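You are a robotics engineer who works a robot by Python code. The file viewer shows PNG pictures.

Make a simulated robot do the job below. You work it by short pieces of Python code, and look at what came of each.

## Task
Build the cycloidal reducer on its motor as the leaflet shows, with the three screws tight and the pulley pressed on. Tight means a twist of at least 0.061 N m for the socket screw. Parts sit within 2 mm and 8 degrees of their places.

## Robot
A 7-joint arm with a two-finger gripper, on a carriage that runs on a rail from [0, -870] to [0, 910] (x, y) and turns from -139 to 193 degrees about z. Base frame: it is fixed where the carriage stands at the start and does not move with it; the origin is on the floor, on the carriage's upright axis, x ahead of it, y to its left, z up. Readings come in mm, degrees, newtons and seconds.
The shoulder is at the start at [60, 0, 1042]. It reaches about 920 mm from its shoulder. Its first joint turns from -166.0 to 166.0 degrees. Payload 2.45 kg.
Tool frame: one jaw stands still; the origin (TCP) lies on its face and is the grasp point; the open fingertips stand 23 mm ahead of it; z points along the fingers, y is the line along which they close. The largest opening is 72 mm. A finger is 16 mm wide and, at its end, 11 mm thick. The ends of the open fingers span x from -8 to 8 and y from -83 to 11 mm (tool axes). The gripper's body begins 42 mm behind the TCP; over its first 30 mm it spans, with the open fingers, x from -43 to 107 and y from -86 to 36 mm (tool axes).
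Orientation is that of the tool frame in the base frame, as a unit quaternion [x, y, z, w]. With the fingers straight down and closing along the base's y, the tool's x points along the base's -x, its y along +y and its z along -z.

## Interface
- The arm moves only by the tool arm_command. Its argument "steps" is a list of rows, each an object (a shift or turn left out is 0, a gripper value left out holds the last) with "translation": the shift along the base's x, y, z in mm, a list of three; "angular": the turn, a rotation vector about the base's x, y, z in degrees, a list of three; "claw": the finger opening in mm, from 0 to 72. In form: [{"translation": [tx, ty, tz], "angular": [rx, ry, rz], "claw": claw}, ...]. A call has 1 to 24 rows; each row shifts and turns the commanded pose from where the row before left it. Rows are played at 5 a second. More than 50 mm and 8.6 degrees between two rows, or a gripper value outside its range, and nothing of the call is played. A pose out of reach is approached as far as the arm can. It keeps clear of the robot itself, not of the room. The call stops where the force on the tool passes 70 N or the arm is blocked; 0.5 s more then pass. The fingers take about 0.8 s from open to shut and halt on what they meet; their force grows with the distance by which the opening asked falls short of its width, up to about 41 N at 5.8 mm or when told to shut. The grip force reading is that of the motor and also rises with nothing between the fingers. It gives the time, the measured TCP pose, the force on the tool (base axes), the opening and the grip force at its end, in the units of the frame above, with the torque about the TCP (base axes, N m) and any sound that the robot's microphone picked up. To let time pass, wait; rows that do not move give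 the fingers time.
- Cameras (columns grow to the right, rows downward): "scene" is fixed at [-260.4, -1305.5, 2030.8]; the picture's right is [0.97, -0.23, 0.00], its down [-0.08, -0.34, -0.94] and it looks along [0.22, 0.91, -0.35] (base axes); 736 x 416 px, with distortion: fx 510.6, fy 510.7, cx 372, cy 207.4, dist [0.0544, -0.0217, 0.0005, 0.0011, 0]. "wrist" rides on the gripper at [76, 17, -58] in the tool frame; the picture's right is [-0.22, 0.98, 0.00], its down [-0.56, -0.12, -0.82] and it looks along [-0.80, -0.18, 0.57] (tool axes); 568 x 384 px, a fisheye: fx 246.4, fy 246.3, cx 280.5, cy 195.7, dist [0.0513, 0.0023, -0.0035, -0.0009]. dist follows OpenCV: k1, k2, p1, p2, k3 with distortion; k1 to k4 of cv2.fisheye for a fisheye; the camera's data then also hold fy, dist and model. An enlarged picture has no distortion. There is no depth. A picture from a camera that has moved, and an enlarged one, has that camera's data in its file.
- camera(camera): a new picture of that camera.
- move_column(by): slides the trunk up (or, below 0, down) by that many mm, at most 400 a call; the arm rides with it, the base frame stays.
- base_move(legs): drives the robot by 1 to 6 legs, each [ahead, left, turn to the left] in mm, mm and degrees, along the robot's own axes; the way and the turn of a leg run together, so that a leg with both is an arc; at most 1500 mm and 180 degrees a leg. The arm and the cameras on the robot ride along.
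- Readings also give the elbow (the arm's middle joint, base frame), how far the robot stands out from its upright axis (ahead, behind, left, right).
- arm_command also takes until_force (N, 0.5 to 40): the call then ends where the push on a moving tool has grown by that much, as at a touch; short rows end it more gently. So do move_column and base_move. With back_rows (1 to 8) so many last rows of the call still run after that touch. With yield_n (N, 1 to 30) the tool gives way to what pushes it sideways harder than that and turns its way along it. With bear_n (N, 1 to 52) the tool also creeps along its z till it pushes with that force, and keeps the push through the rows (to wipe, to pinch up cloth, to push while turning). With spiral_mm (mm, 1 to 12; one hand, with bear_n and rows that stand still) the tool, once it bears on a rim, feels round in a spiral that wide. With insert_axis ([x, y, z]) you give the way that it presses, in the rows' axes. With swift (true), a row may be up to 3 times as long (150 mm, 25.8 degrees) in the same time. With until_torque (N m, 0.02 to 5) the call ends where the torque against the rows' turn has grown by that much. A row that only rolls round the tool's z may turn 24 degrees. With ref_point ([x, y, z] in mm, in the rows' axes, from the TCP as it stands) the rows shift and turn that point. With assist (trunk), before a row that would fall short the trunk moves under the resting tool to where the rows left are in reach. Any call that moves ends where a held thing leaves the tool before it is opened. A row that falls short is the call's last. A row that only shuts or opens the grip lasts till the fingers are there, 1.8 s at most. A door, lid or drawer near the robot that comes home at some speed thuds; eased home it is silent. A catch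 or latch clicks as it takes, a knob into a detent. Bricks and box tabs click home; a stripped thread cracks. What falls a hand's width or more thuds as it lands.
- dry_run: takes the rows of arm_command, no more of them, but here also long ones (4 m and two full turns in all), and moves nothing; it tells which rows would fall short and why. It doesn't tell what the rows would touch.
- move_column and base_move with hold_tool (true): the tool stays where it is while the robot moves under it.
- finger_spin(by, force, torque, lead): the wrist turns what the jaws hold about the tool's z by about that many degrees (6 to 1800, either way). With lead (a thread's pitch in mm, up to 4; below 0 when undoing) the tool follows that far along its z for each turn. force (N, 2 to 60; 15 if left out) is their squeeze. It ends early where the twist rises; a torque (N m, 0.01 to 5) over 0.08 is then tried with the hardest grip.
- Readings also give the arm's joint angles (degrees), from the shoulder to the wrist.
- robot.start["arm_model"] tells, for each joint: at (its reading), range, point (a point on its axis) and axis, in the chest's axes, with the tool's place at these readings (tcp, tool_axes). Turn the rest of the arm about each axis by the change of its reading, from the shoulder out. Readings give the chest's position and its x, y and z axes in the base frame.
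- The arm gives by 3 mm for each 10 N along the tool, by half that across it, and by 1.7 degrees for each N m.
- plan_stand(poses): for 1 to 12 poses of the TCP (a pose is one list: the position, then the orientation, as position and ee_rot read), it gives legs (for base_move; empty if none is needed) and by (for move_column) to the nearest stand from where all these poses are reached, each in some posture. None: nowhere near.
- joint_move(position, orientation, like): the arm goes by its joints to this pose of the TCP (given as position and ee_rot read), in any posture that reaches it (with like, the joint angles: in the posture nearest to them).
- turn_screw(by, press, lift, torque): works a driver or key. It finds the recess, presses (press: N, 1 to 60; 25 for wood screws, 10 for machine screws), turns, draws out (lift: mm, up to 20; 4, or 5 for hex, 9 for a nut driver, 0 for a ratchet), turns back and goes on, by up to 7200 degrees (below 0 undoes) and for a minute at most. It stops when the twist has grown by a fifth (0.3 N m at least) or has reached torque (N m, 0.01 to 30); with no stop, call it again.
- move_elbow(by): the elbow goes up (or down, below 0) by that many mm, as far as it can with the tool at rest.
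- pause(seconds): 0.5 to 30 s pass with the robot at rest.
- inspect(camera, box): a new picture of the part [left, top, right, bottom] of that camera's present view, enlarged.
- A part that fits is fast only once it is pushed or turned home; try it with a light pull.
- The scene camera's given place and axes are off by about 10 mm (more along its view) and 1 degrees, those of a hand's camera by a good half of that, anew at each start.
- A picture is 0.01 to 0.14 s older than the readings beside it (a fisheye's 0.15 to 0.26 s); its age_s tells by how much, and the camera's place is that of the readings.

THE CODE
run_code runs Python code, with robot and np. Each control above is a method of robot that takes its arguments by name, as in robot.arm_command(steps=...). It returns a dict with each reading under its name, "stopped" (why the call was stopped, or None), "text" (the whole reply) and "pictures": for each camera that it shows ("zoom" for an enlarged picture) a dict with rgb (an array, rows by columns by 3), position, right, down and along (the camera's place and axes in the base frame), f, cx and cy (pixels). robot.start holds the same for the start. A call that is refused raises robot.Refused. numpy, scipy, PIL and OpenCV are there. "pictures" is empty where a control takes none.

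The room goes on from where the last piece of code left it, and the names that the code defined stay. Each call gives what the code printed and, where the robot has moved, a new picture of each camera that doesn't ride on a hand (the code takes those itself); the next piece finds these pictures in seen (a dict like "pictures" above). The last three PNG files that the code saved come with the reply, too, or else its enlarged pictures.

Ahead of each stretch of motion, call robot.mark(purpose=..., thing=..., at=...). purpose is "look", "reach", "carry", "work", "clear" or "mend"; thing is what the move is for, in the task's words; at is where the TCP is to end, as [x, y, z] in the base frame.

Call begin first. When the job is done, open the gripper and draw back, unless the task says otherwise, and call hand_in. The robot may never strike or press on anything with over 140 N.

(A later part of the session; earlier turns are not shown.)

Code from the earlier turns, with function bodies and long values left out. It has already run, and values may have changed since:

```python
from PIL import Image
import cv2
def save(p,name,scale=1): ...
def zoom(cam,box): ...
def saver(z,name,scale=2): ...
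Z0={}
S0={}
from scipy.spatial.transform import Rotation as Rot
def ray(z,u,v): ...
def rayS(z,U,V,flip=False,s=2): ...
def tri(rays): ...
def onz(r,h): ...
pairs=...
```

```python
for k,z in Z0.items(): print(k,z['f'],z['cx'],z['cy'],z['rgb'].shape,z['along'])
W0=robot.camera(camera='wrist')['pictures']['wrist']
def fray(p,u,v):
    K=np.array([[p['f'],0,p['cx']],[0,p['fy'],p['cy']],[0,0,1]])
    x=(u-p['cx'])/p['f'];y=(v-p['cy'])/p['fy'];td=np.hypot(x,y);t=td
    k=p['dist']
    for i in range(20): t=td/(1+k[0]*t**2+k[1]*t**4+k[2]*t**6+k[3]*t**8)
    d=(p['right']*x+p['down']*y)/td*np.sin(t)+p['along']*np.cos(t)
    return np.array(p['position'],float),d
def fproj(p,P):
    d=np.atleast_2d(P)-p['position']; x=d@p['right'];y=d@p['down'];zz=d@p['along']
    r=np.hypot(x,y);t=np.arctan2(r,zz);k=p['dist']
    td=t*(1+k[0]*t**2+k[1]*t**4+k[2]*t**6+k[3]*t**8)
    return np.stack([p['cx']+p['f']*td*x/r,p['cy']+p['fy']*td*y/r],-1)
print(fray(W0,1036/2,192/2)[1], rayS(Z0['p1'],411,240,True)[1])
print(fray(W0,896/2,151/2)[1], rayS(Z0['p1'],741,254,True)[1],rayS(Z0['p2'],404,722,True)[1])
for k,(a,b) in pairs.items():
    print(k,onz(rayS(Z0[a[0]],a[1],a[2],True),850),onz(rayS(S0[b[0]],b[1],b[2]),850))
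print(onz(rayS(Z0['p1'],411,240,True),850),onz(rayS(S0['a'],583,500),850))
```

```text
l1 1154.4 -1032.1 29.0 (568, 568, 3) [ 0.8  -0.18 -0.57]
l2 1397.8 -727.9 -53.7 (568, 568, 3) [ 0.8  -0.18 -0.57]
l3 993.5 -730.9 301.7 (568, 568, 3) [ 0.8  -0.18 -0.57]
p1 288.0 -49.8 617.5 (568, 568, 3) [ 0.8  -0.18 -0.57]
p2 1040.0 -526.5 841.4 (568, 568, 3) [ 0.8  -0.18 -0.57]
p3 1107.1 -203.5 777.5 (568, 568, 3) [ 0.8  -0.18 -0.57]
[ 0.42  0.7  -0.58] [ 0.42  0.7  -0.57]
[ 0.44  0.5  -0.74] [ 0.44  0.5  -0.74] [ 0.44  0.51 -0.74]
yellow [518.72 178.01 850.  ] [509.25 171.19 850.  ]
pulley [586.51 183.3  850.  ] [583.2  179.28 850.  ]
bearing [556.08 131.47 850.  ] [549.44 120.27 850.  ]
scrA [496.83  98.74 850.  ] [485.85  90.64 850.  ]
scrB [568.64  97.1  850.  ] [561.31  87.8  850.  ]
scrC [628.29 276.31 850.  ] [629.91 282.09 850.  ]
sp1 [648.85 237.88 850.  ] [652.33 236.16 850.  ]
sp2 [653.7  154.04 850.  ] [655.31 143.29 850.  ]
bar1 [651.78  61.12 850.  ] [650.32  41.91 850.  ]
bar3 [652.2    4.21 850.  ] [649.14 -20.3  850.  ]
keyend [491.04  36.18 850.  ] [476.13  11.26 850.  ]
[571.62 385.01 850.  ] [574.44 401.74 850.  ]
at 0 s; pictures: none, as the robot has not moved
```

```python
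for h in (825,835):
    print(h)
    print('yellow',onz(rayS(Z0['p2'],404,722,True),h+7))
    print('plate corners',[onz(rayS(Z0['p1'],*c,True),h+6) for c in [(700,64),(622,180),(438,213)]])
    print('blue',onz(rayS(S0['a'],405,125),h+6),'grey',onz(rayS(Z0['p1'],411,240,True),h+7),'orange',onz(rayS(Z0['p1'],400,172,True),h+6),'washer',onz(rayS(S0['a'],1010,462),h+2))
    print('leaflet bottom',onz(rayS(Z0['l3'],133,921,True),h))
    print('carrier',onz(rayS(Z0['p1'],461,247,True),h+45))
for h in (900,915,930): print('shaft',onz(rayS(Z0['l3'],113,1104,True),h))
print(robot.plan_stand(poses=[[560,680,855,0,1,0,0],[620,340,950,0,1,0,0],[500,100,855,0,1,0,0],[740,420,850,0,1,0,0]])['text'])
```

```text
825
yellow [529.56 190.33 832.  ]
plate corners [array([709.74, 296.72, 831.  ]), array([603.07, 297.15, 831.  ]), array([603.33, 406.34, 831.  ])]
blue [632.2  713.38 831.  ] grey [584.92 406.97 832.  ] orange [645.44 459.75 831.  ] washer [758.95 421.9  827.  ]
leaflet bottom [825.05 506.13 825.  ]
carrier [545.51 327.87 870.  ]
835
yellow [523.54 183.49 842.  ]
plate corners [array([699.29, 287.27, 841.  ]), array([595.26, 287.69, 841.  ]), array([595.5 , 394.19, 841.  ])]
blue [624.76 696.56 841.  ] grey [577.53 394.77 842.  ] orange [636.57 446.28 841.  ] washer [750.48 407.56 837.  ]
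leaflet bottom [811.95 491.73 835.  ]
carrier [538.43 316.56 880.  ]
shaft [665.15 361.69 900.  ]
shaft [648.25 341.71 915.  ]
shaft [631.35 321.73 930.  ]
legs: [[0.0, 374.9, 0.0]]
by: 0.0
at 0 s; pictures: scene
```

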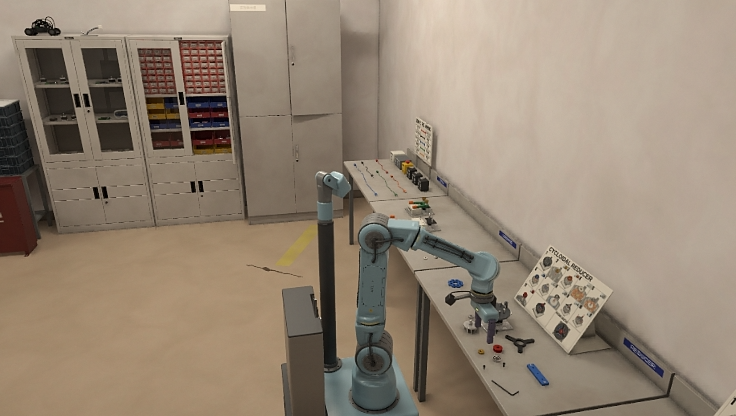

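```python
LOG=[]
def show(r):
    print('t',r['time'],'pos',r['position'],'rot',r['ee_rot'],'F',r['contact_force'],'T',r['torque'],'w',r['width'],'g',r['gripper_force'],'\n  J',r['joint angles'],'stopped',r['stopped'])
    global last
    last=r
    extra=[l for l in r['text'].split('\n') if l.split(':')[0] not in ('time','position','ee_rot','contact_force','torque','width','gripper_force','joint angles','elbow','trunk travel left (down, up)','robot x, y, heading','stands out','chest position','chest axes')]
    if extra: print('  ',extra)
robot.mark(purpose='reach',thing='yellow eccentric cam',at=[359,246,1179])
r=robot.base_move(legs=[[0,350,0]]); show(r); print(r['text'])
W=robot.camera(camera='wrist')['pictures']['wrist']; saver(W,'a.png')
S1={}
S1['a']=zoom('scene',[460,285,540,345]); save(S1['a'],'b.png',2)
```

```text
t 2.6 pos [359.2, 257.8, 1177.7] rot [-0.001, 1.0, 0.0, -0.001] F [0.8, 0.3, 0.5] T [0.02, 0.0, 0.01] w 72.1 g 0.0 
  J [16.8, -5.0, -2.2, 117.8, -22.8, 79.5, -41.6] stopped None
time: 2.6
position: [359.2, 257.8, 1177.7]
ee_rot: [-0.001, 1.0, 0.0, -0.001]
contact_force: [0.8, 0.3, 0.5]
torque: [0.02, 0.0, 0.01]
width: 72.1
gripper_force: 0.0
joint angles: [16.8, -5.0, -2.2, 117.8, -22.8, 79.5, -41.6]
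elbow: [58.0, 354.7, 1450.2]
trunk travel left (down, up): [-525.0, 65.0]
robot x, y, heading: [2.0, 357.5, 0.3]
stands out: [423.0, 228.0, 761.0, 1440.0]
chest position: [-0.2, 360.4, 1041.6]
chest axes: [[1.0, 0.0042, 0.0], [-0.0042, 1.0, -0.0001], [0.0, 0.0001, 1.0]]
at 3 s; pictures: scene, a.png, b.png
```

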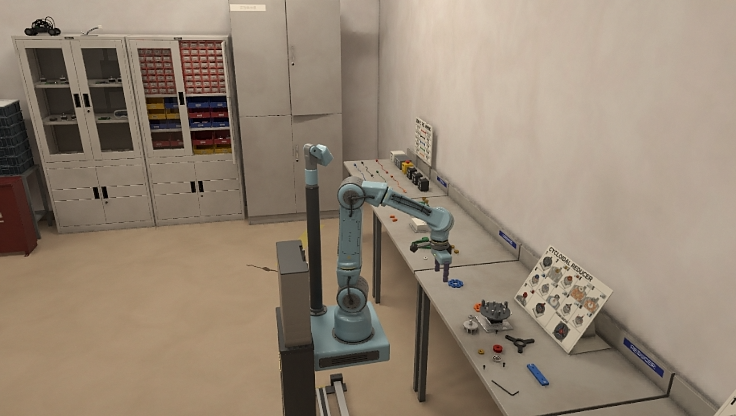

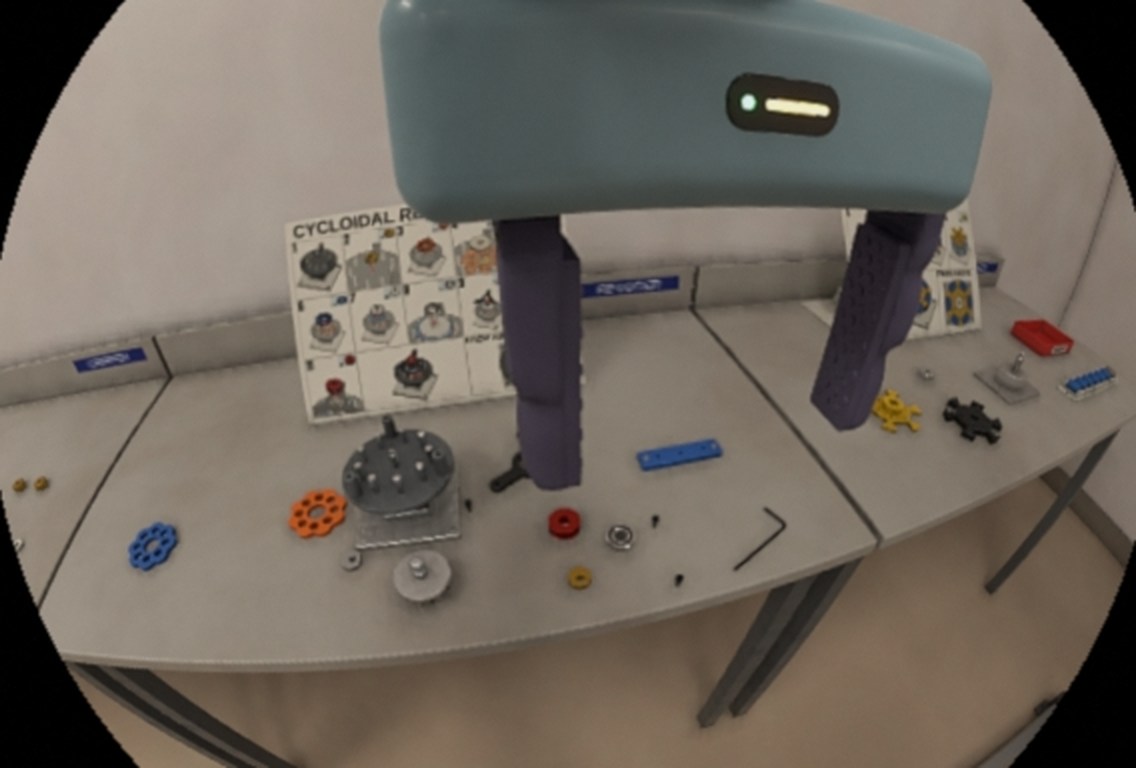

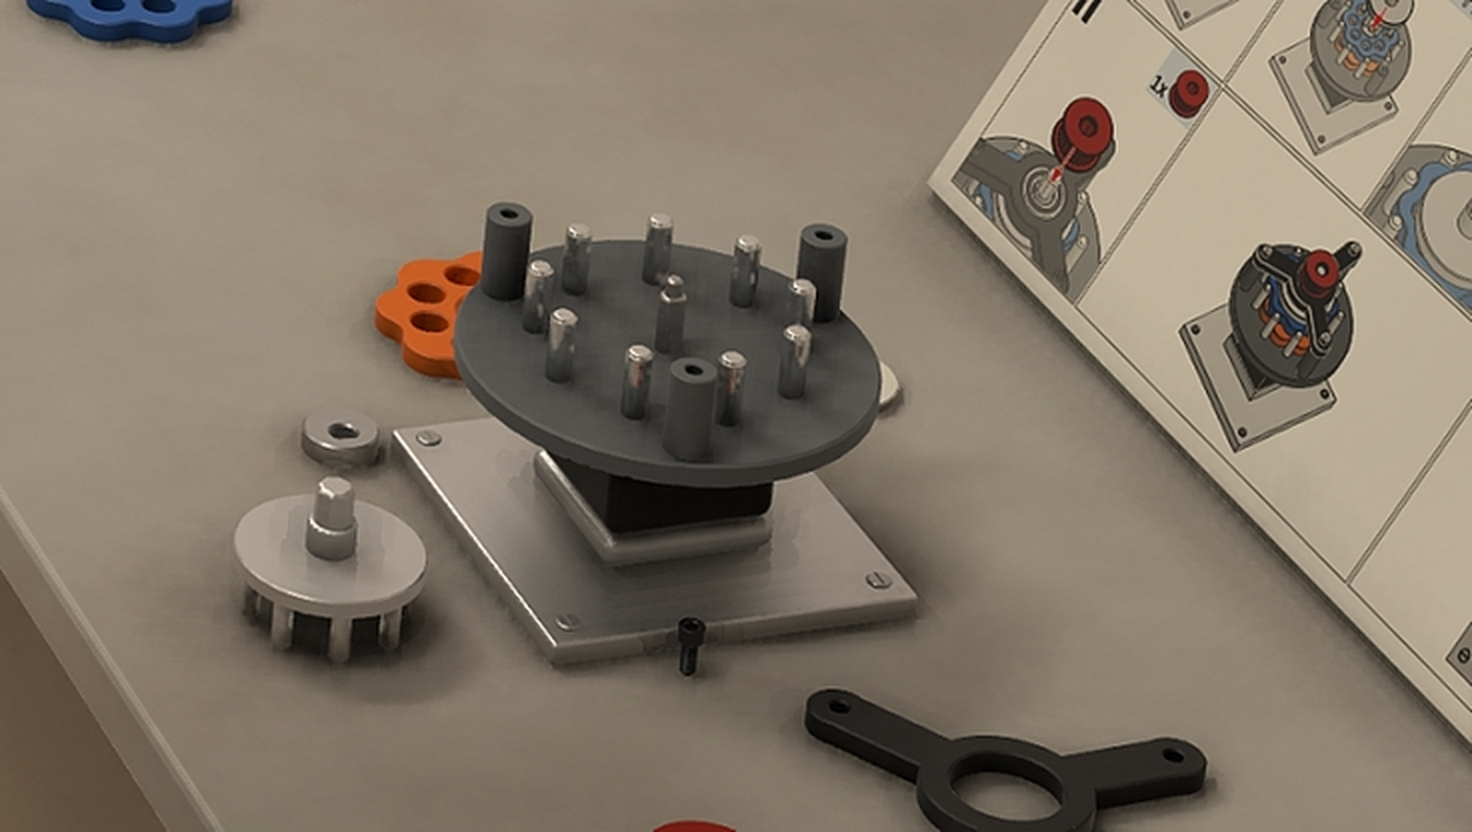

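```python
import pickle,time
V={}   # stops: reading, raw picture, zooms
V[0]=dict(r={k:robot.start[k] for k in ('position','ee_rot','width')},raw=W0,z=dict(Z0))
def newview():
    global cur
    rr=robot.camera(camera='wrist')
    cur=max(V)+1
    V[cur]=dict(r={k:last[k] for k in ('position','ee_rot','width','joint angles','contact_force')},raw=rr['pictures']['wrist'],z={})
    return cur
def lookat(name,P,size,v=None):
    v=V[cur]; p=v['raw']; P=np.array(P,float)
    uv=fproj(p,P)[0]; d=P-p['position']; D=np.linalg.norm(d)
    h=size/2/D*246.4
    ang=np.arccos(d@p['along']/D)
    h=max(h*(1-0.25*ang**2),4)
    c=np.array([np.clip(uv[0],h,567-h),np.clip(uv[1],h,383-h)])
    z=zoom('wrist',[c[0]-h,c[1]-h,c[0]+h,c[1]+h])
    v['z'][name]=z
    return z
def pproj(z,P):
    d=np.atleast_2d(P)-z['position']; w=d@z['along']
    return np.stack([z['cx']+z['f']*(d@z['right'])/w,z['cy']+z['f']*(d@z['down'])/w],-1)
newview()
z=lookat('motor',[650,345,900],150); saver(z,'a.png'); print(z['f'],z['position'],z['right'],z['down'],z['along'])
z=lookat('parts',[560,160,835],140); saver(z,'b.png'); print(z['f'])
z=lookat('bar',[670,40,835],140); saver(z,'c.png'); print(z['f'])
for n,P,s in [('orange',[645,460,831],100),('blue',[625,690,831],110),('grey',[570,370,840],110)]:
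    lookat(n,P,s)
```

```text
1715.0 [ 286.3  275.  1236. ] [ 0.21  0.98 -0.  ] [ 0.56 -0.12  0.82] [ 0.8  -0.17 -0.57]
1828.4
2118.9
at 3 s; pictures: a.png, b.png, c.png
```

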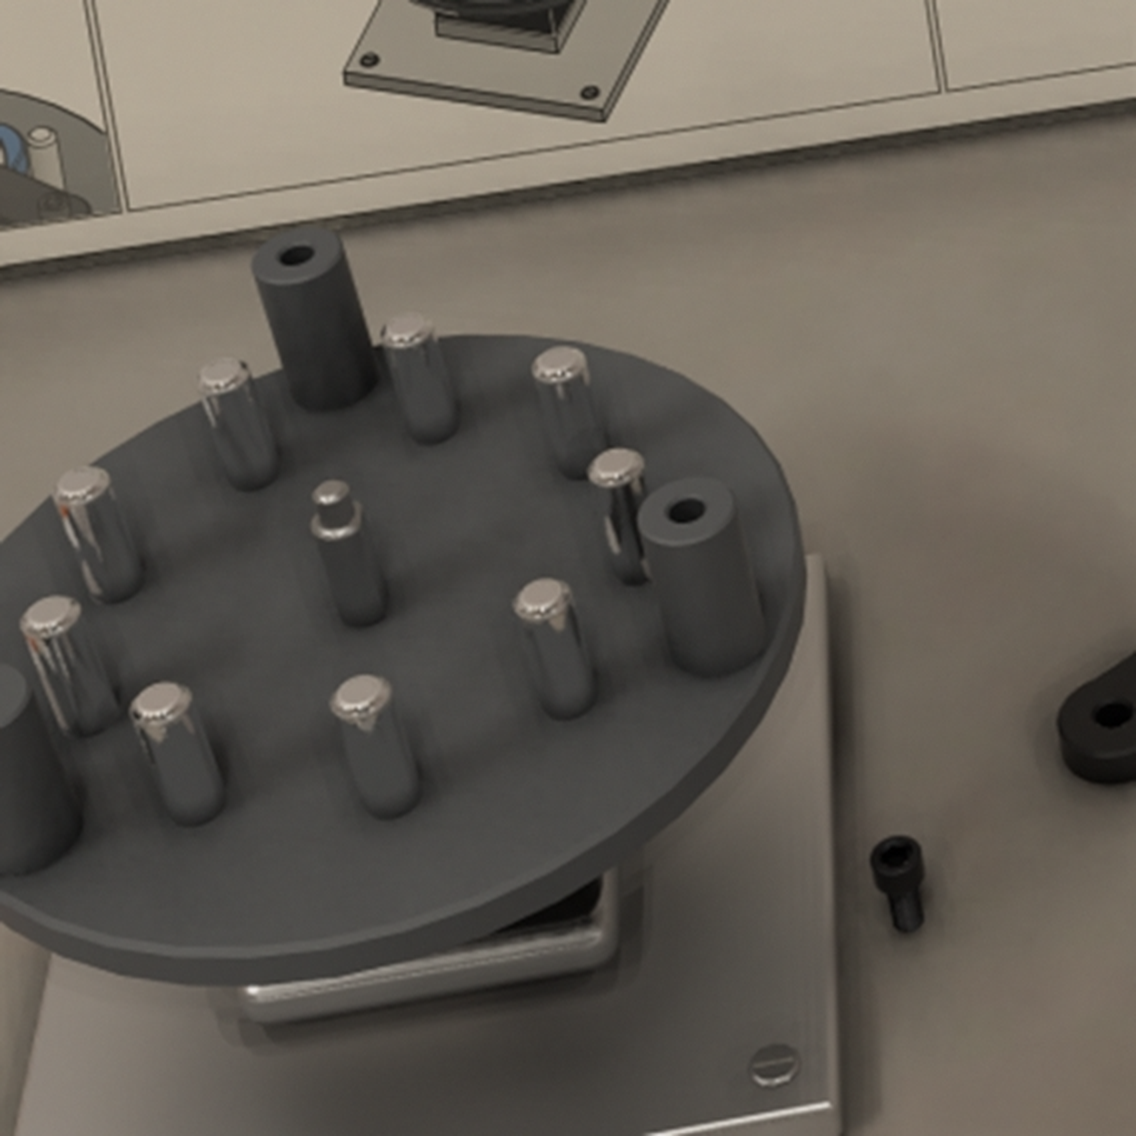

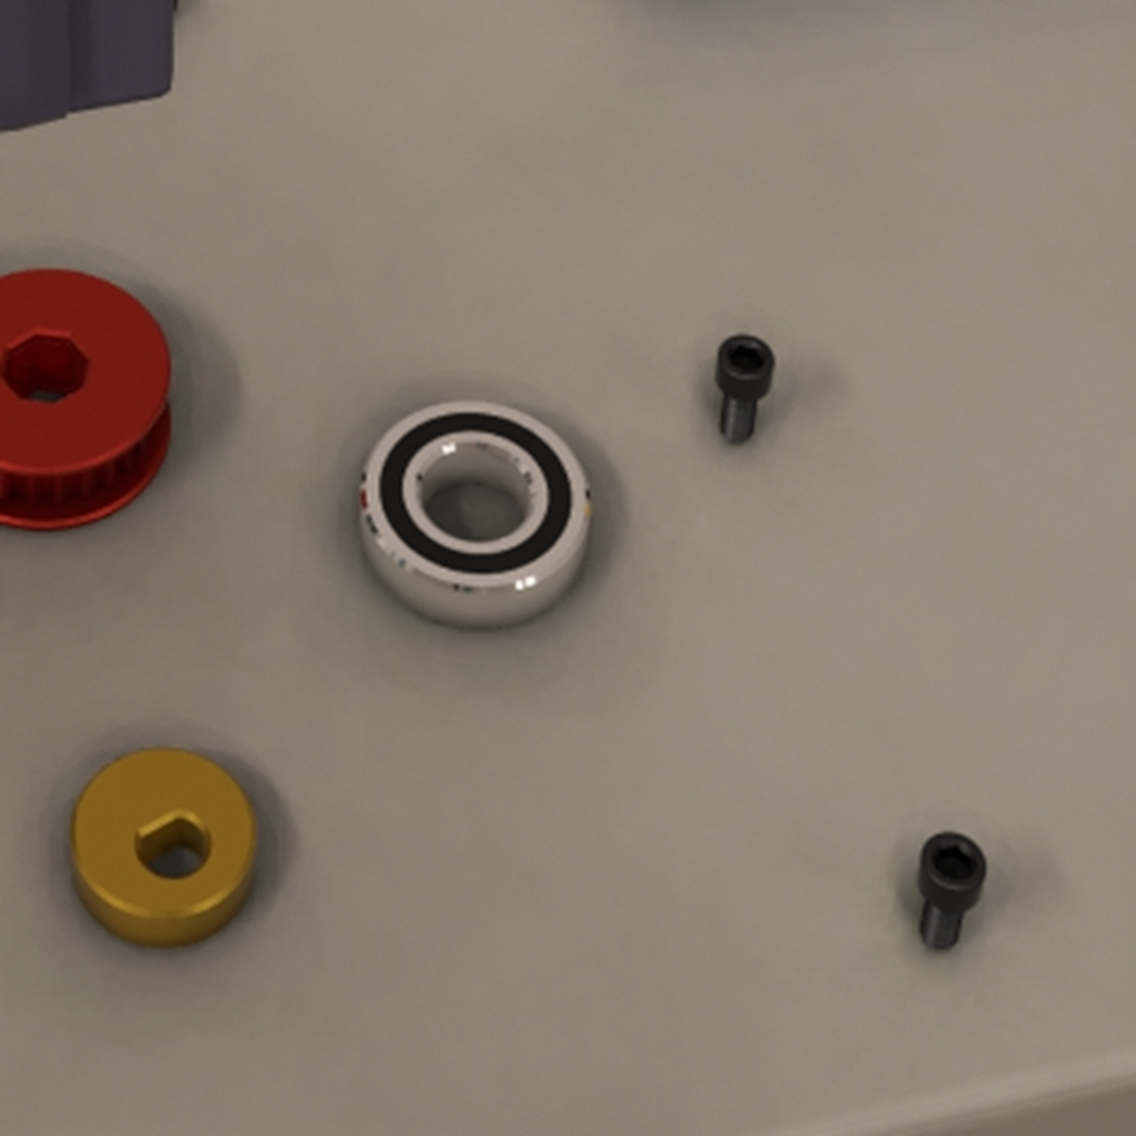

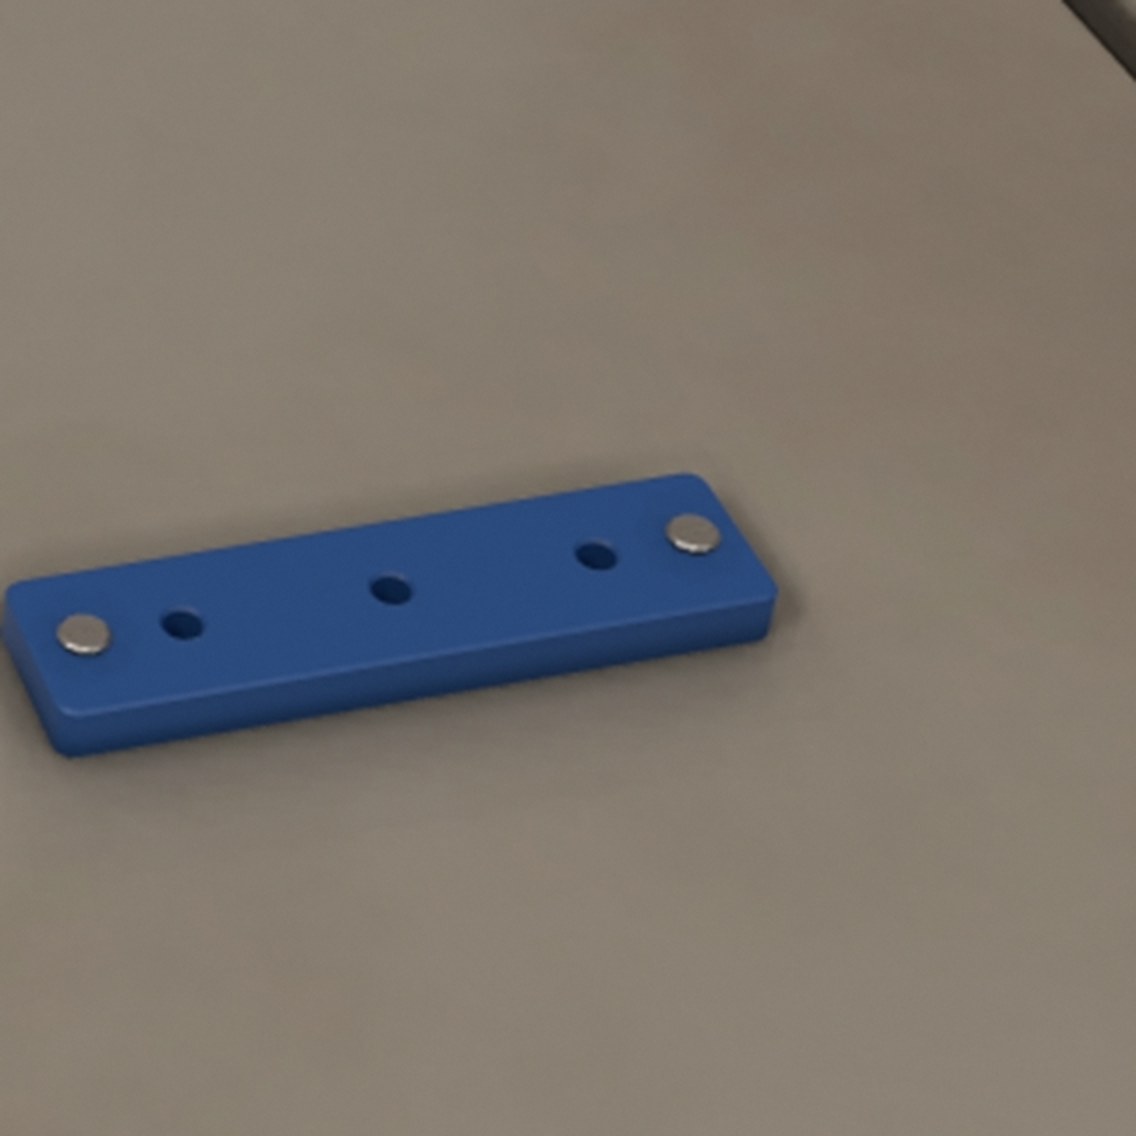

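```python
Z1=V[1]['z']
pp={'yellow':(('p2',404,722),('parts',172,845)),'pulley':(('p2',534,371),('parts',45,366)),'bearing':(('p2',770,461),('parts',476,492)),
'scrA':(('p2',866,748),('parts',954,860)),'scrB':(('p2',980,365),('parts',745,357)),'scrC':(('p2',116,278),('motor',896,856)),
'sp1':(('p2',374,161),('motor',1112,713)),'bar1':(('p3',526,175),('bar',182,624)),'bar3':(('p3',794,130),('bar',596,555)),
'postA':(('l3',226,929),('motor',297,255)),'postB':(('l3',315,1118),('motor',686,510)),'shaft':(('l3',113,1104),('motor',331,492))}
for k,(a,b) in pp.items():
    print(k,*tri([rayS(Z0[a[0]],a[1],a[2],True),rayS(Z1[b[0]],b[1],b[2],True)]))
saver(Z1['orange'],'a.png');saver(Z1['blue'],'b.png');saver(Z1['grey'],'c.png')
```

```text
yellow [548.29 211.55 801.02] [0.07, 0.07]
pulley [620.68 213.66 806.77] [0.44, 0.44]
bearing [589.8  158.33 802.66] [0.53, 0.53]
scrA [519.03 117.76 810.63] [0.65, 0.65]
scrB [598.42 116.2  810.05] [0.46, 0.46]
scrC [666.46 316.44 807.53] [0.42, 0.42]
sp1 [697.   280.64 799.36] [0.45, 0.45]
bar1 [696.57  79.1  803.15] [0.32, 0.32]
bar3 [696.46  15.1  803.84] [0.38, 0.38]
postA [740.69 397.74 884.3 ] [0.81, 0.81]
postB [668.87 336.56 884.78] [0.41, 0.41]
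shaft [688.27 388.5  880.38] [0.66, 0.66]
at 3 s; pictures: a.png, b.png, c.png
```

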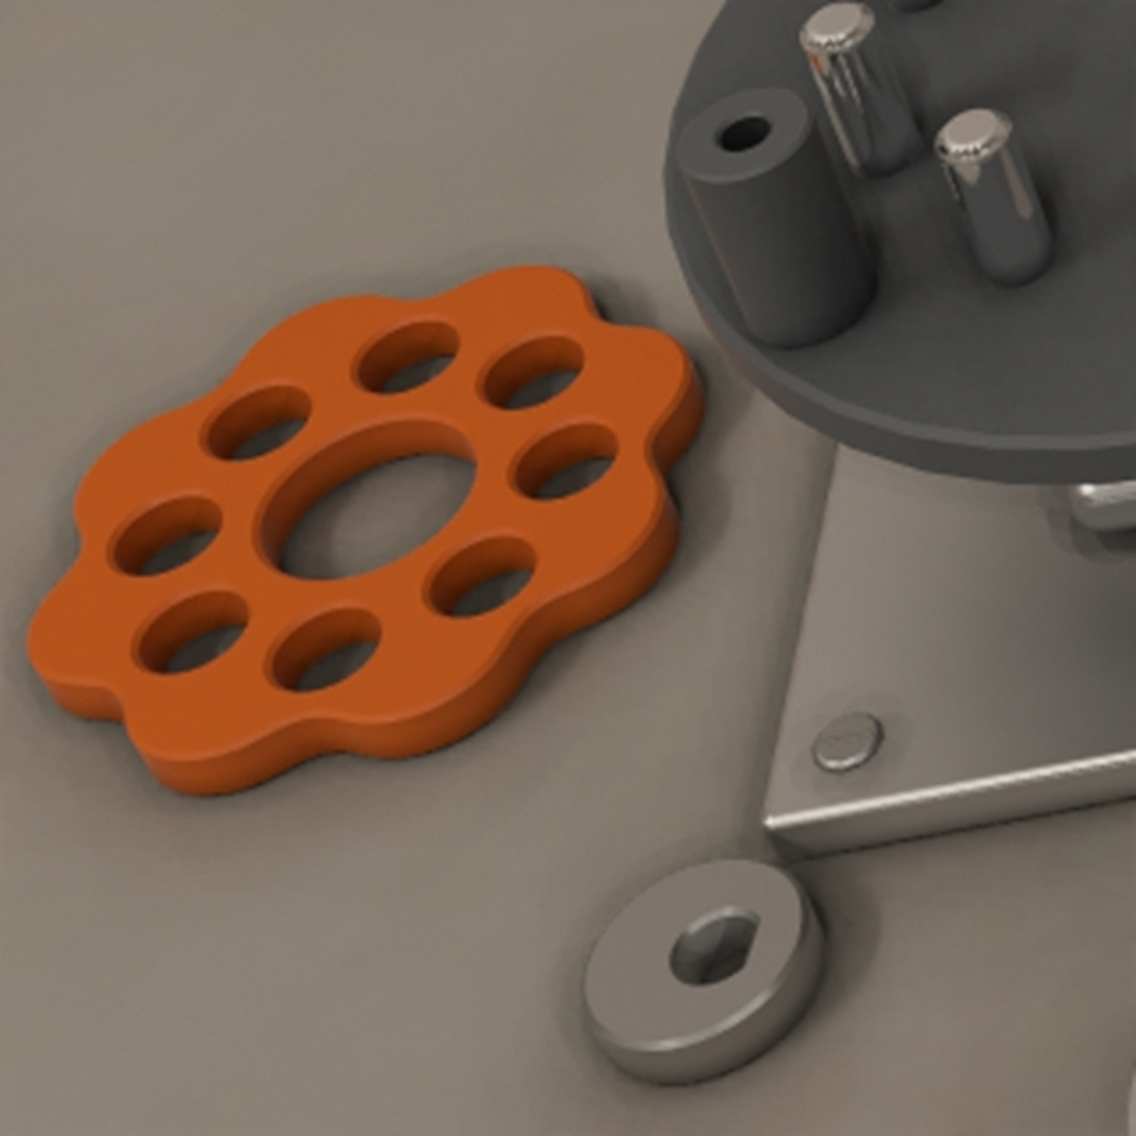

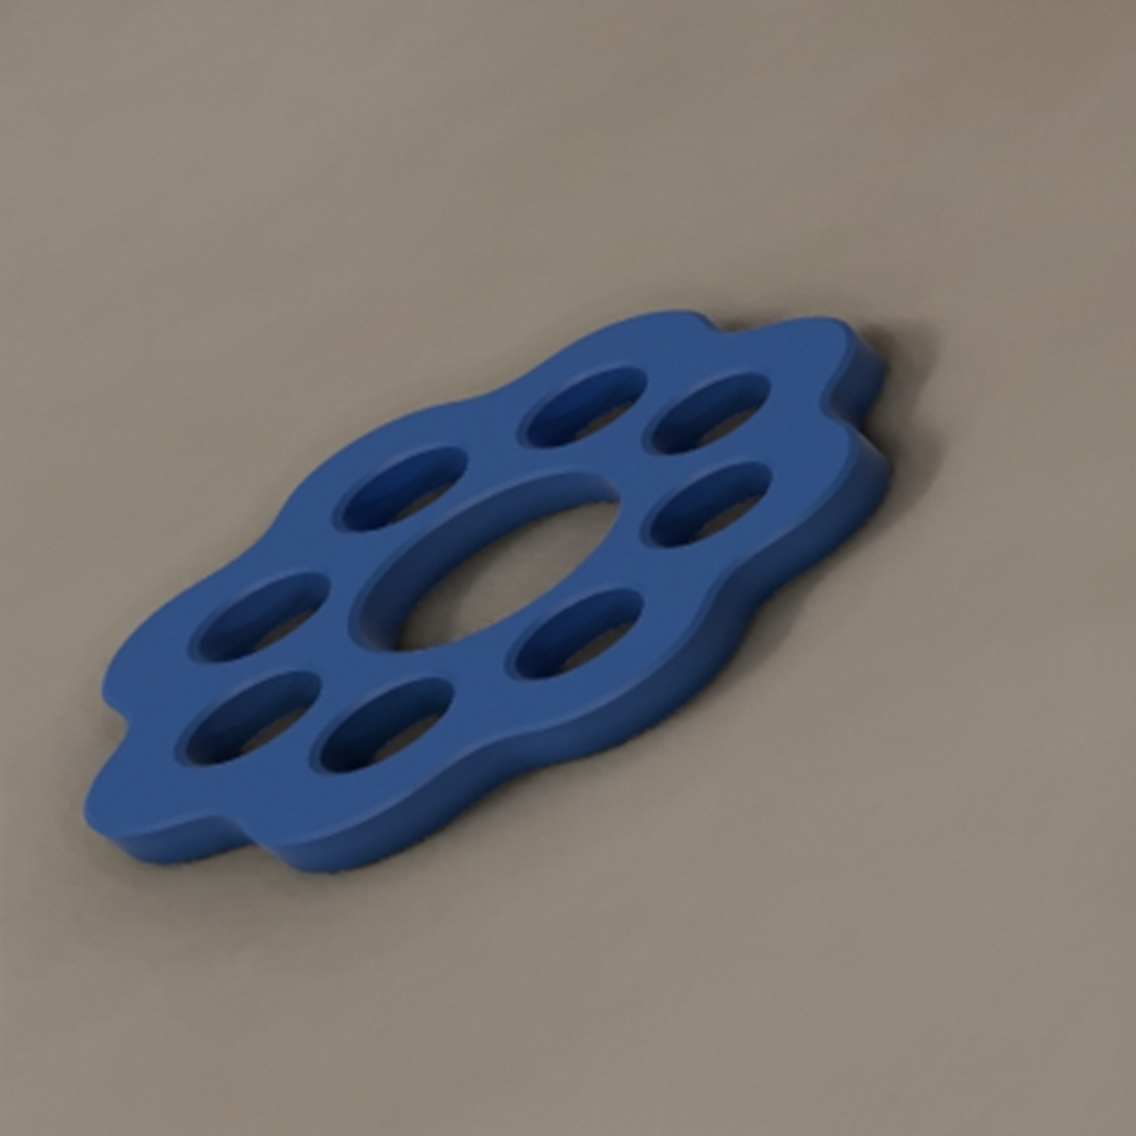

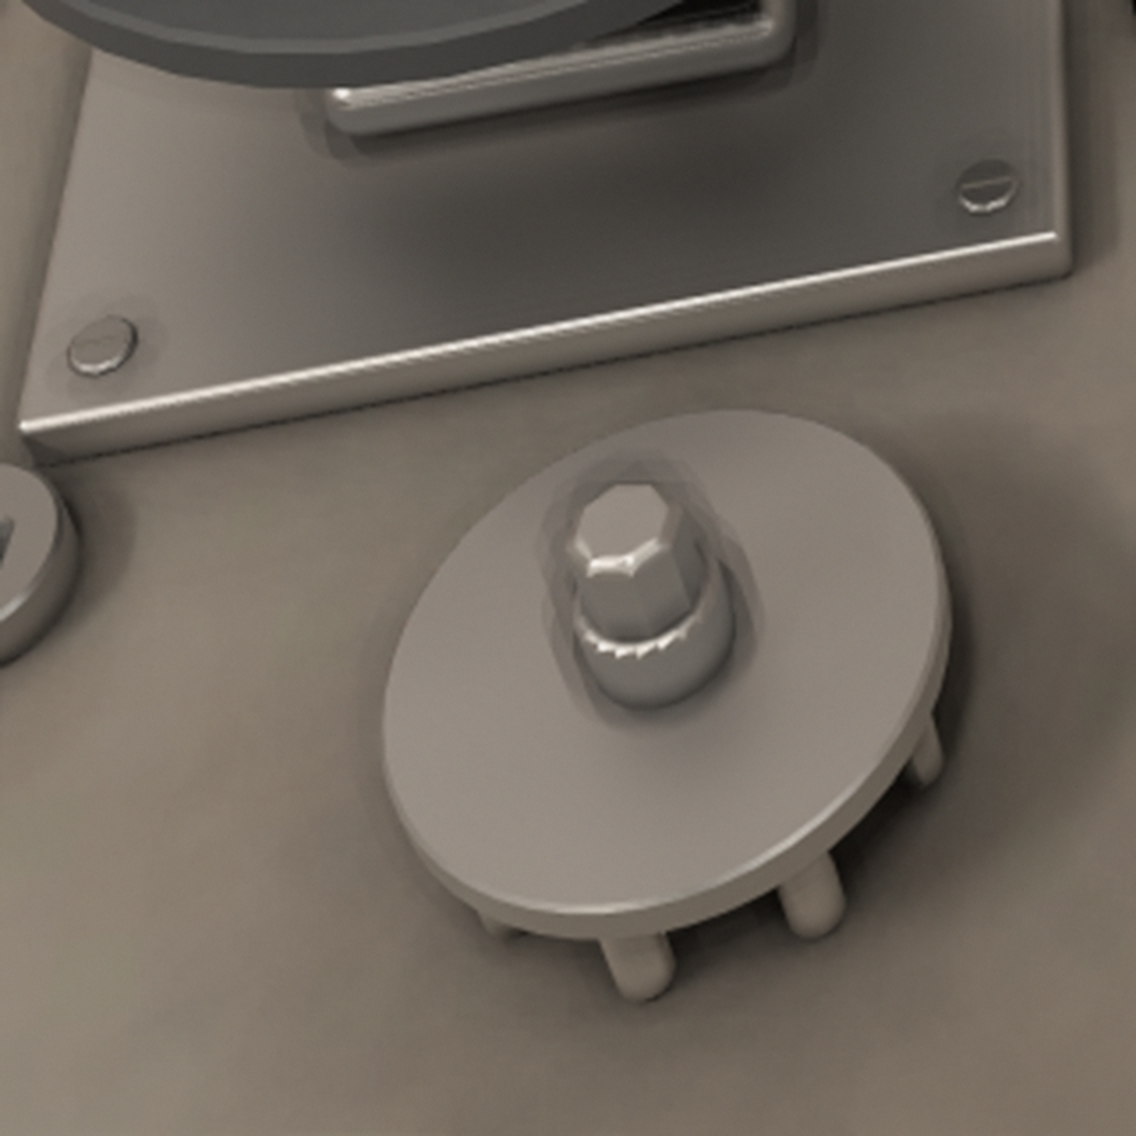

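```python
def ortho(z,c,h,size,res=None,n=1000):
    # top-down view of plane z=h: picture up = +x, picture left = +y
    res=size/n
    j,i=np.meshgrid(np.arange(n),np.arange(n))
    X=c[0]-(i-(n-1)/2)*res; Y=c[1]-(j-(n-1)/2)*res
    uv=pproj(z,np.stack([X.ravel(),Y.ravel(),np.full(n*n,h)],-1)).reshape(n,n,2).astype(np.float32)
    return cv2.remap(z['rgb'],uv[...,0],uv[...,1],cv2.INTER_CUBIC)
def stretch(a,lo=1,hi=99.5):
    l,h=np.percentile(a,[lo,hi]); return np.clip((a.astype(float)-l)/(h-l)*255,0,255).astype(np.uint8)
z=lookat('shaft',[688,388,870],45); Image.fromarray(stretch(z['rgb'][::-1,::-1])).resize((900,900),Image.LANCZOS).save('a.png')
z=zoom('scene',[488,298,504,314]); Image.fromarray(stretch(z['rgb'])).save('b.png'); S1['shaft']=z
z=lookat('motor2',[688,388,870],190); Image.fromarray(ortho(z,[688,388],878,130)).save('c.png'); print(z['f'])
```

```text
1444.1
at 3 s; pictures: a.png, b.png, c.png
```

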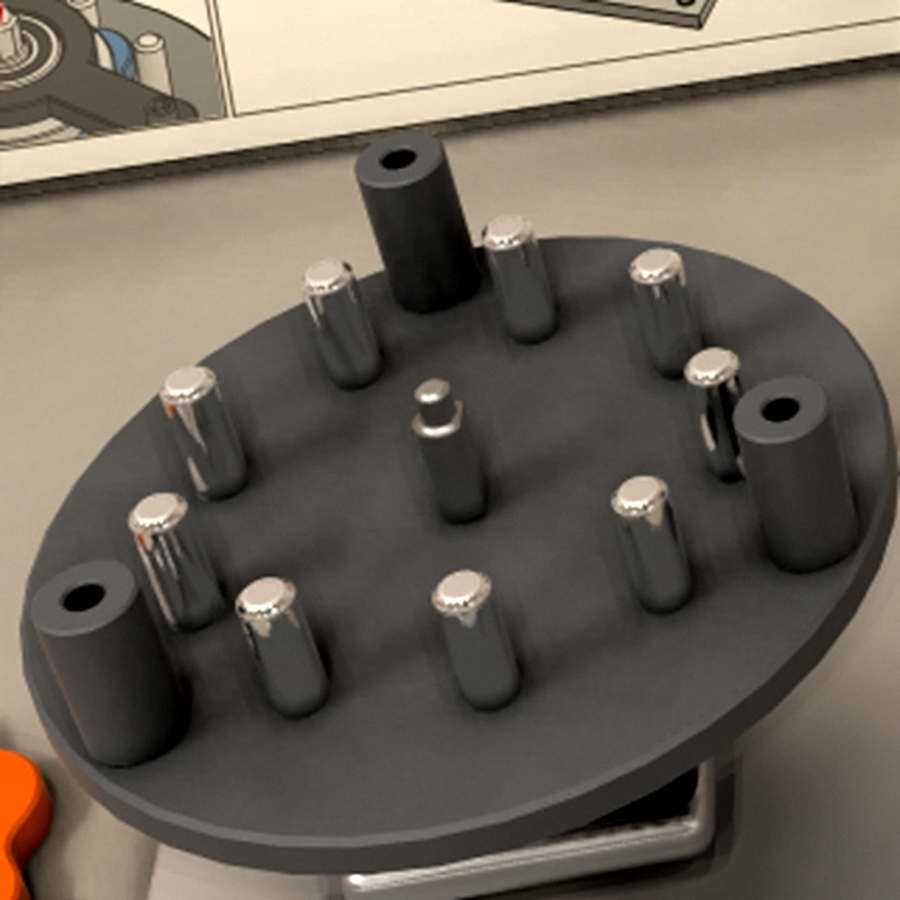

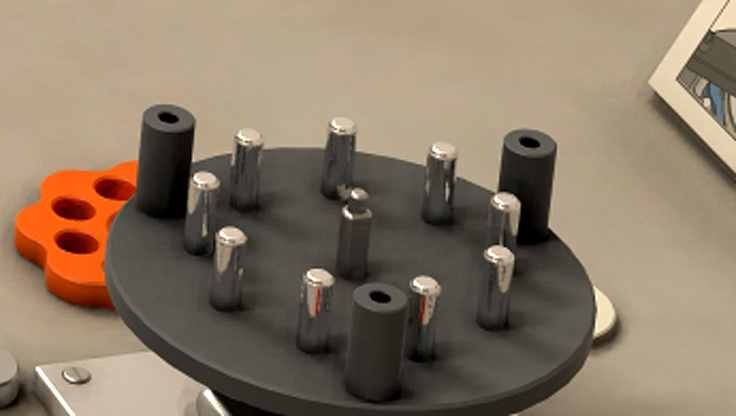

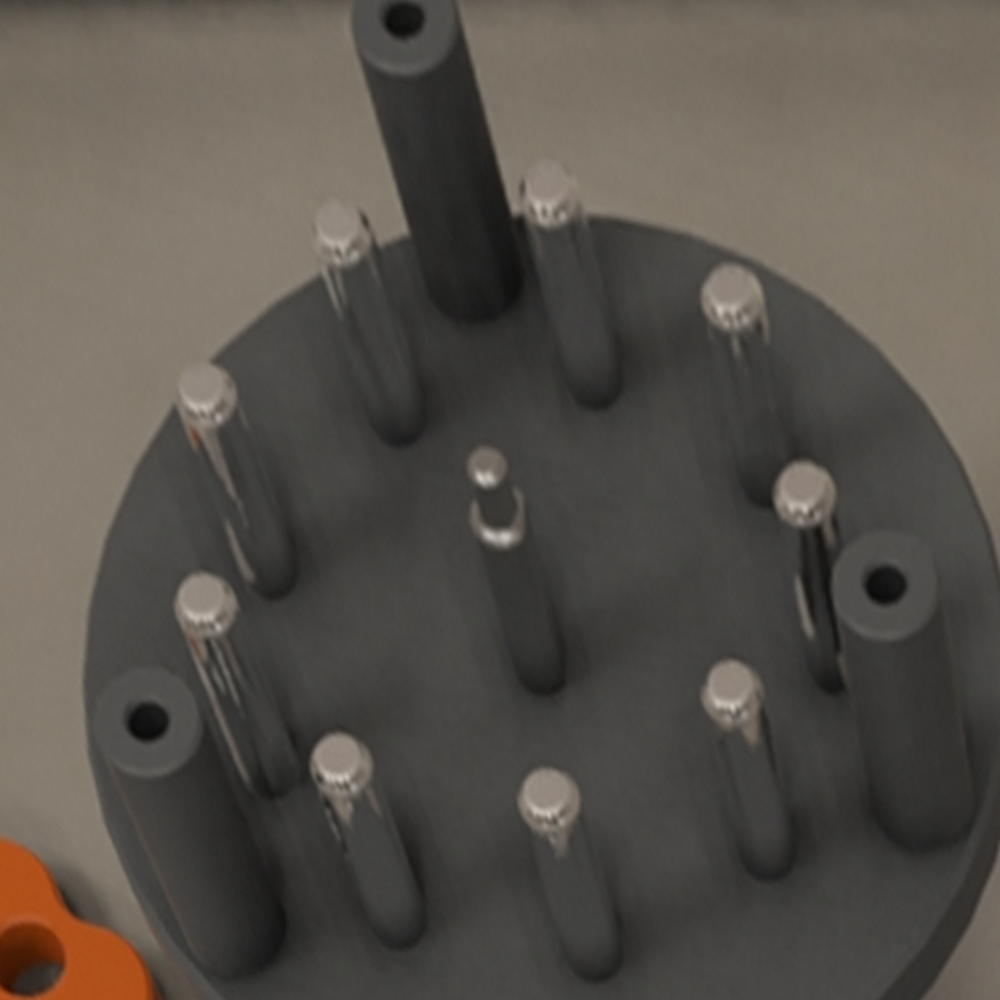

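```python
co=onz(rayS(Z1['orange'],365,498,True),800); cb=onz(rayS(Z1['blue'],487,560,True),800); cg=onz(rayS(Z1['orange'],700,955,True),801)
print(co,cb,cg)
Image.fromarray(ortho(Z1['orange'],co,800,100)).save('a.png');Image.fromarray(ortho(Z1['blue'],cb,800,100)).save('b.png')
Image.fromarray(np.hstack([ortho(Z1['orange'],cg,801,40,n=700),ortho(Z1['parts'],[548.3,211.5],801,40,n=700)])).save('c.png')
```

```text
[686.07 503.59 800.  ] [650.38 735.96 800.  ] [609.61 450.34 801.  ]
at 3 s; pictures: a.png, b.png, c.png
```

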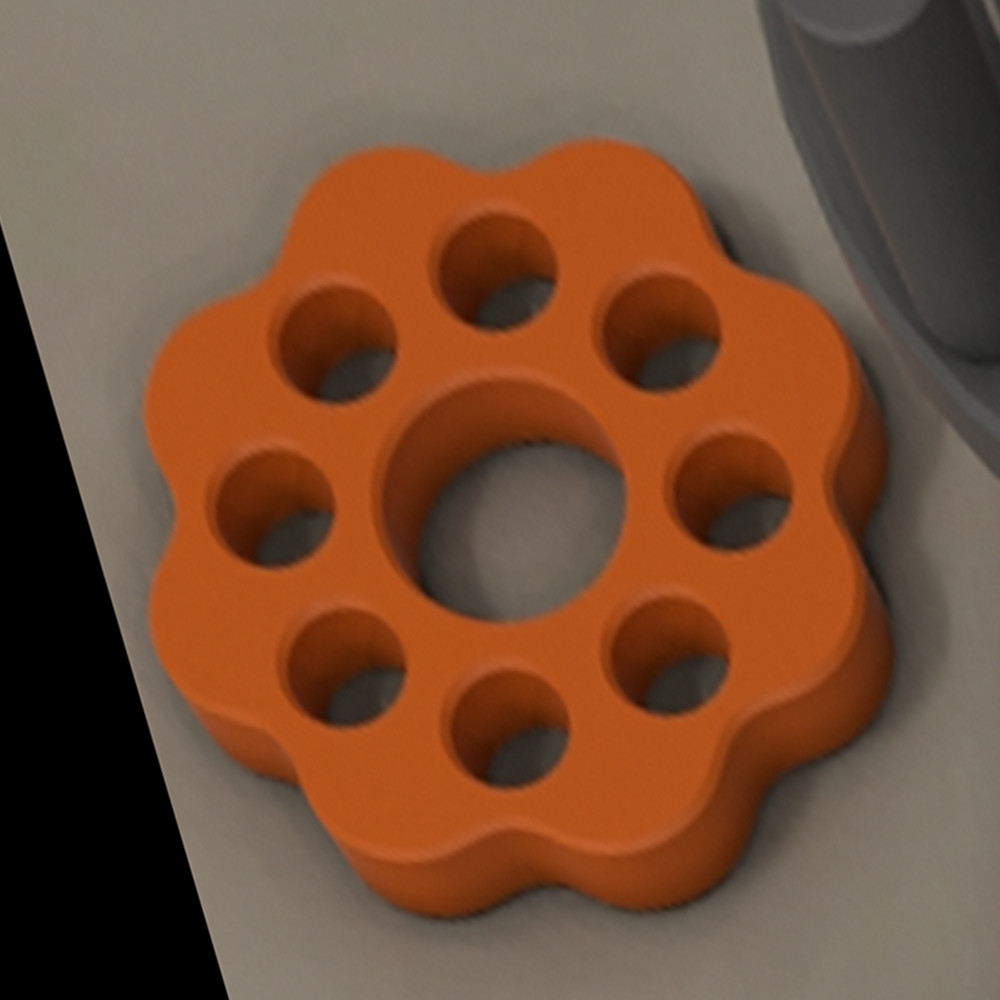

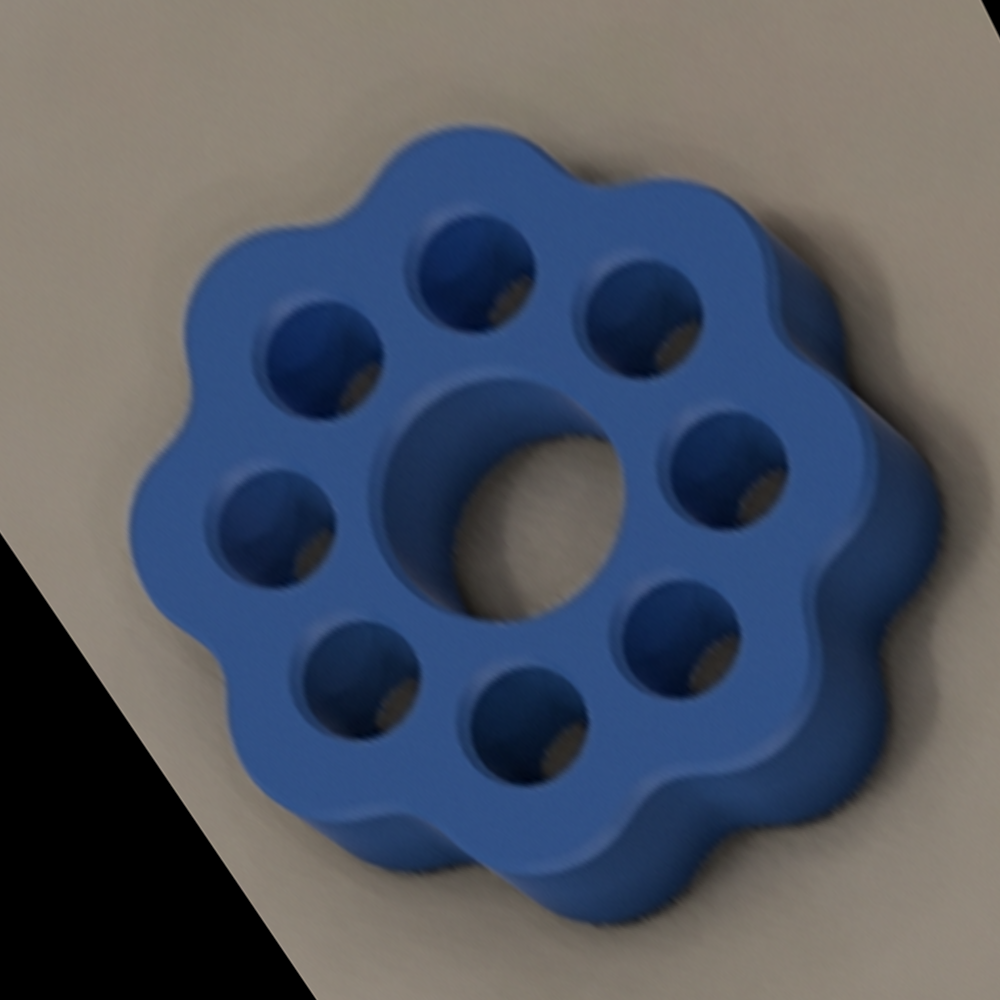

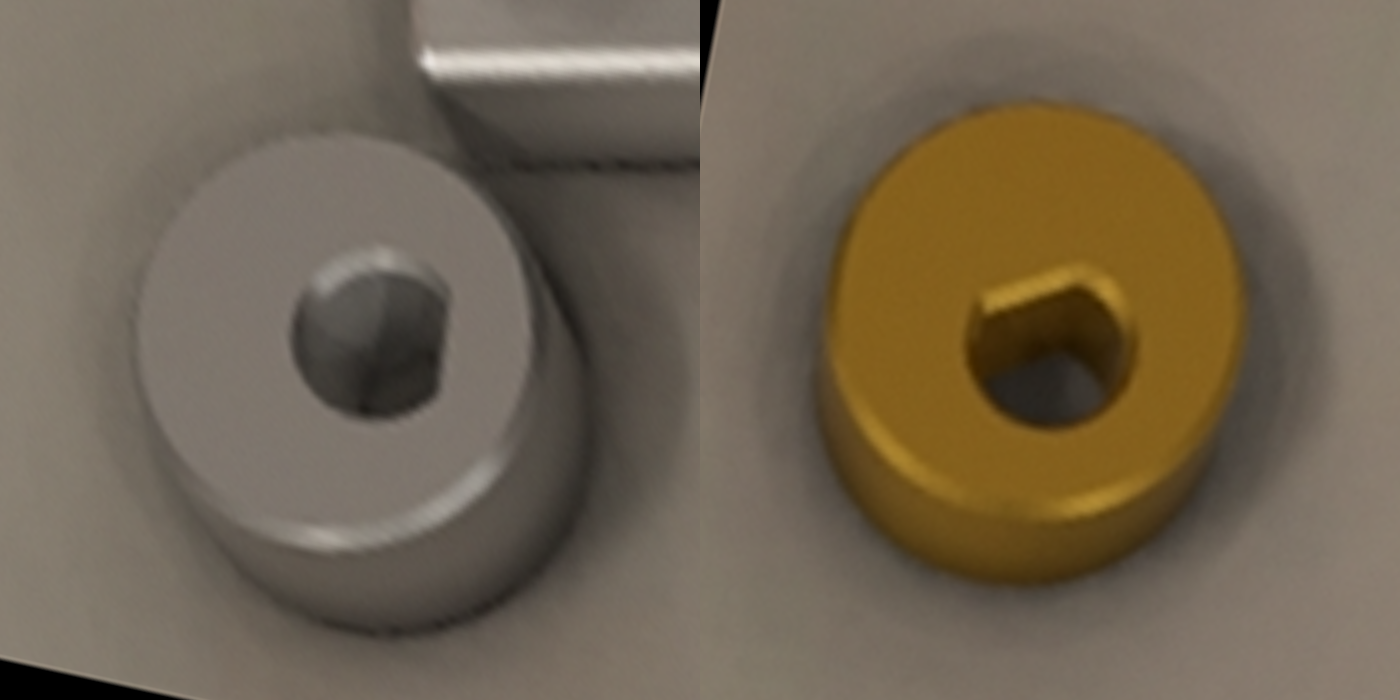

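```python
def Rtool(r): return Rot.from_quat(r['ee_rot']).as_matrix()
p=V[1]['raw']; Rc=np.stack([p['right'],p['down'],p['along']],1)
for k in V:
    p=V[k]['raw']; Rc=np.stack([p['right'],p['down'],p['along']],1); Rt=Rtool(V[k]['r'])
    print(np.round(Rt.T@Rc,4).tolist(), Rt.T@(p['position']-V[k]['r']['position']))
def tl(P,r=None):
    r=r or V[cur]['r']; return np.array(r['position'])+np.atleast_2d(P)@Rtool(r).T
def drawpts(z,polys,name,s=2,flip=True,st=False):
    a=cv2.resize(stretch(z['rgb']) if st else z['rgb'],None,fx=s,fy=s,interpolation=cv2.INTER_CUBIC)
    for P in polys:
        uv=(pproj(z,P)+.5)*s-.5
        cv2.polylines(a,[np.round(uv*16).astype(np.int32)],False,(0,255,0),1,cv2.LINE_AA,4)
    if flip: a=a[::-1,::-1]
    if name: Image.fromarray(a).save(name)
    return a
def box(y0,y1,z0=0,z1=23):
    return [np.array([[8,y0,z1],[8,y1,z1],[-8,y1,z1],[-8,y0,z1],[8,y0,z1]])]+[np.array([[x,y,z0],[x,y,z1]]) for x in(-8,8) for y in (y0,y1)]
z=lookat('fix',tl([0,5,10])[0],50); drawpts(z,[tl(b) for b in box(0,11)],'a.png',st=True)
z=lookat('mov',tl([0,-77,10])[0],60); drawpts(z,[tl(b) for b in box(-72,-83)],'b.png',st=True)
```

```text
[[-0.2173, -0.5583, -0.8007], [0.9761, -0.1257, -0.1773], [-0.0018, -0.8201, 0.5724]] [ 73.3   17.59 -57.44]
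[[-0.215, -0.5583, -0.8013], [0.9766, -0.1226, -0.1765], [0.0003, -0.8205, 0.5717]] [ 72.98  17.35 -58.15]
at 3 s; pictures: a.png, b.png
```

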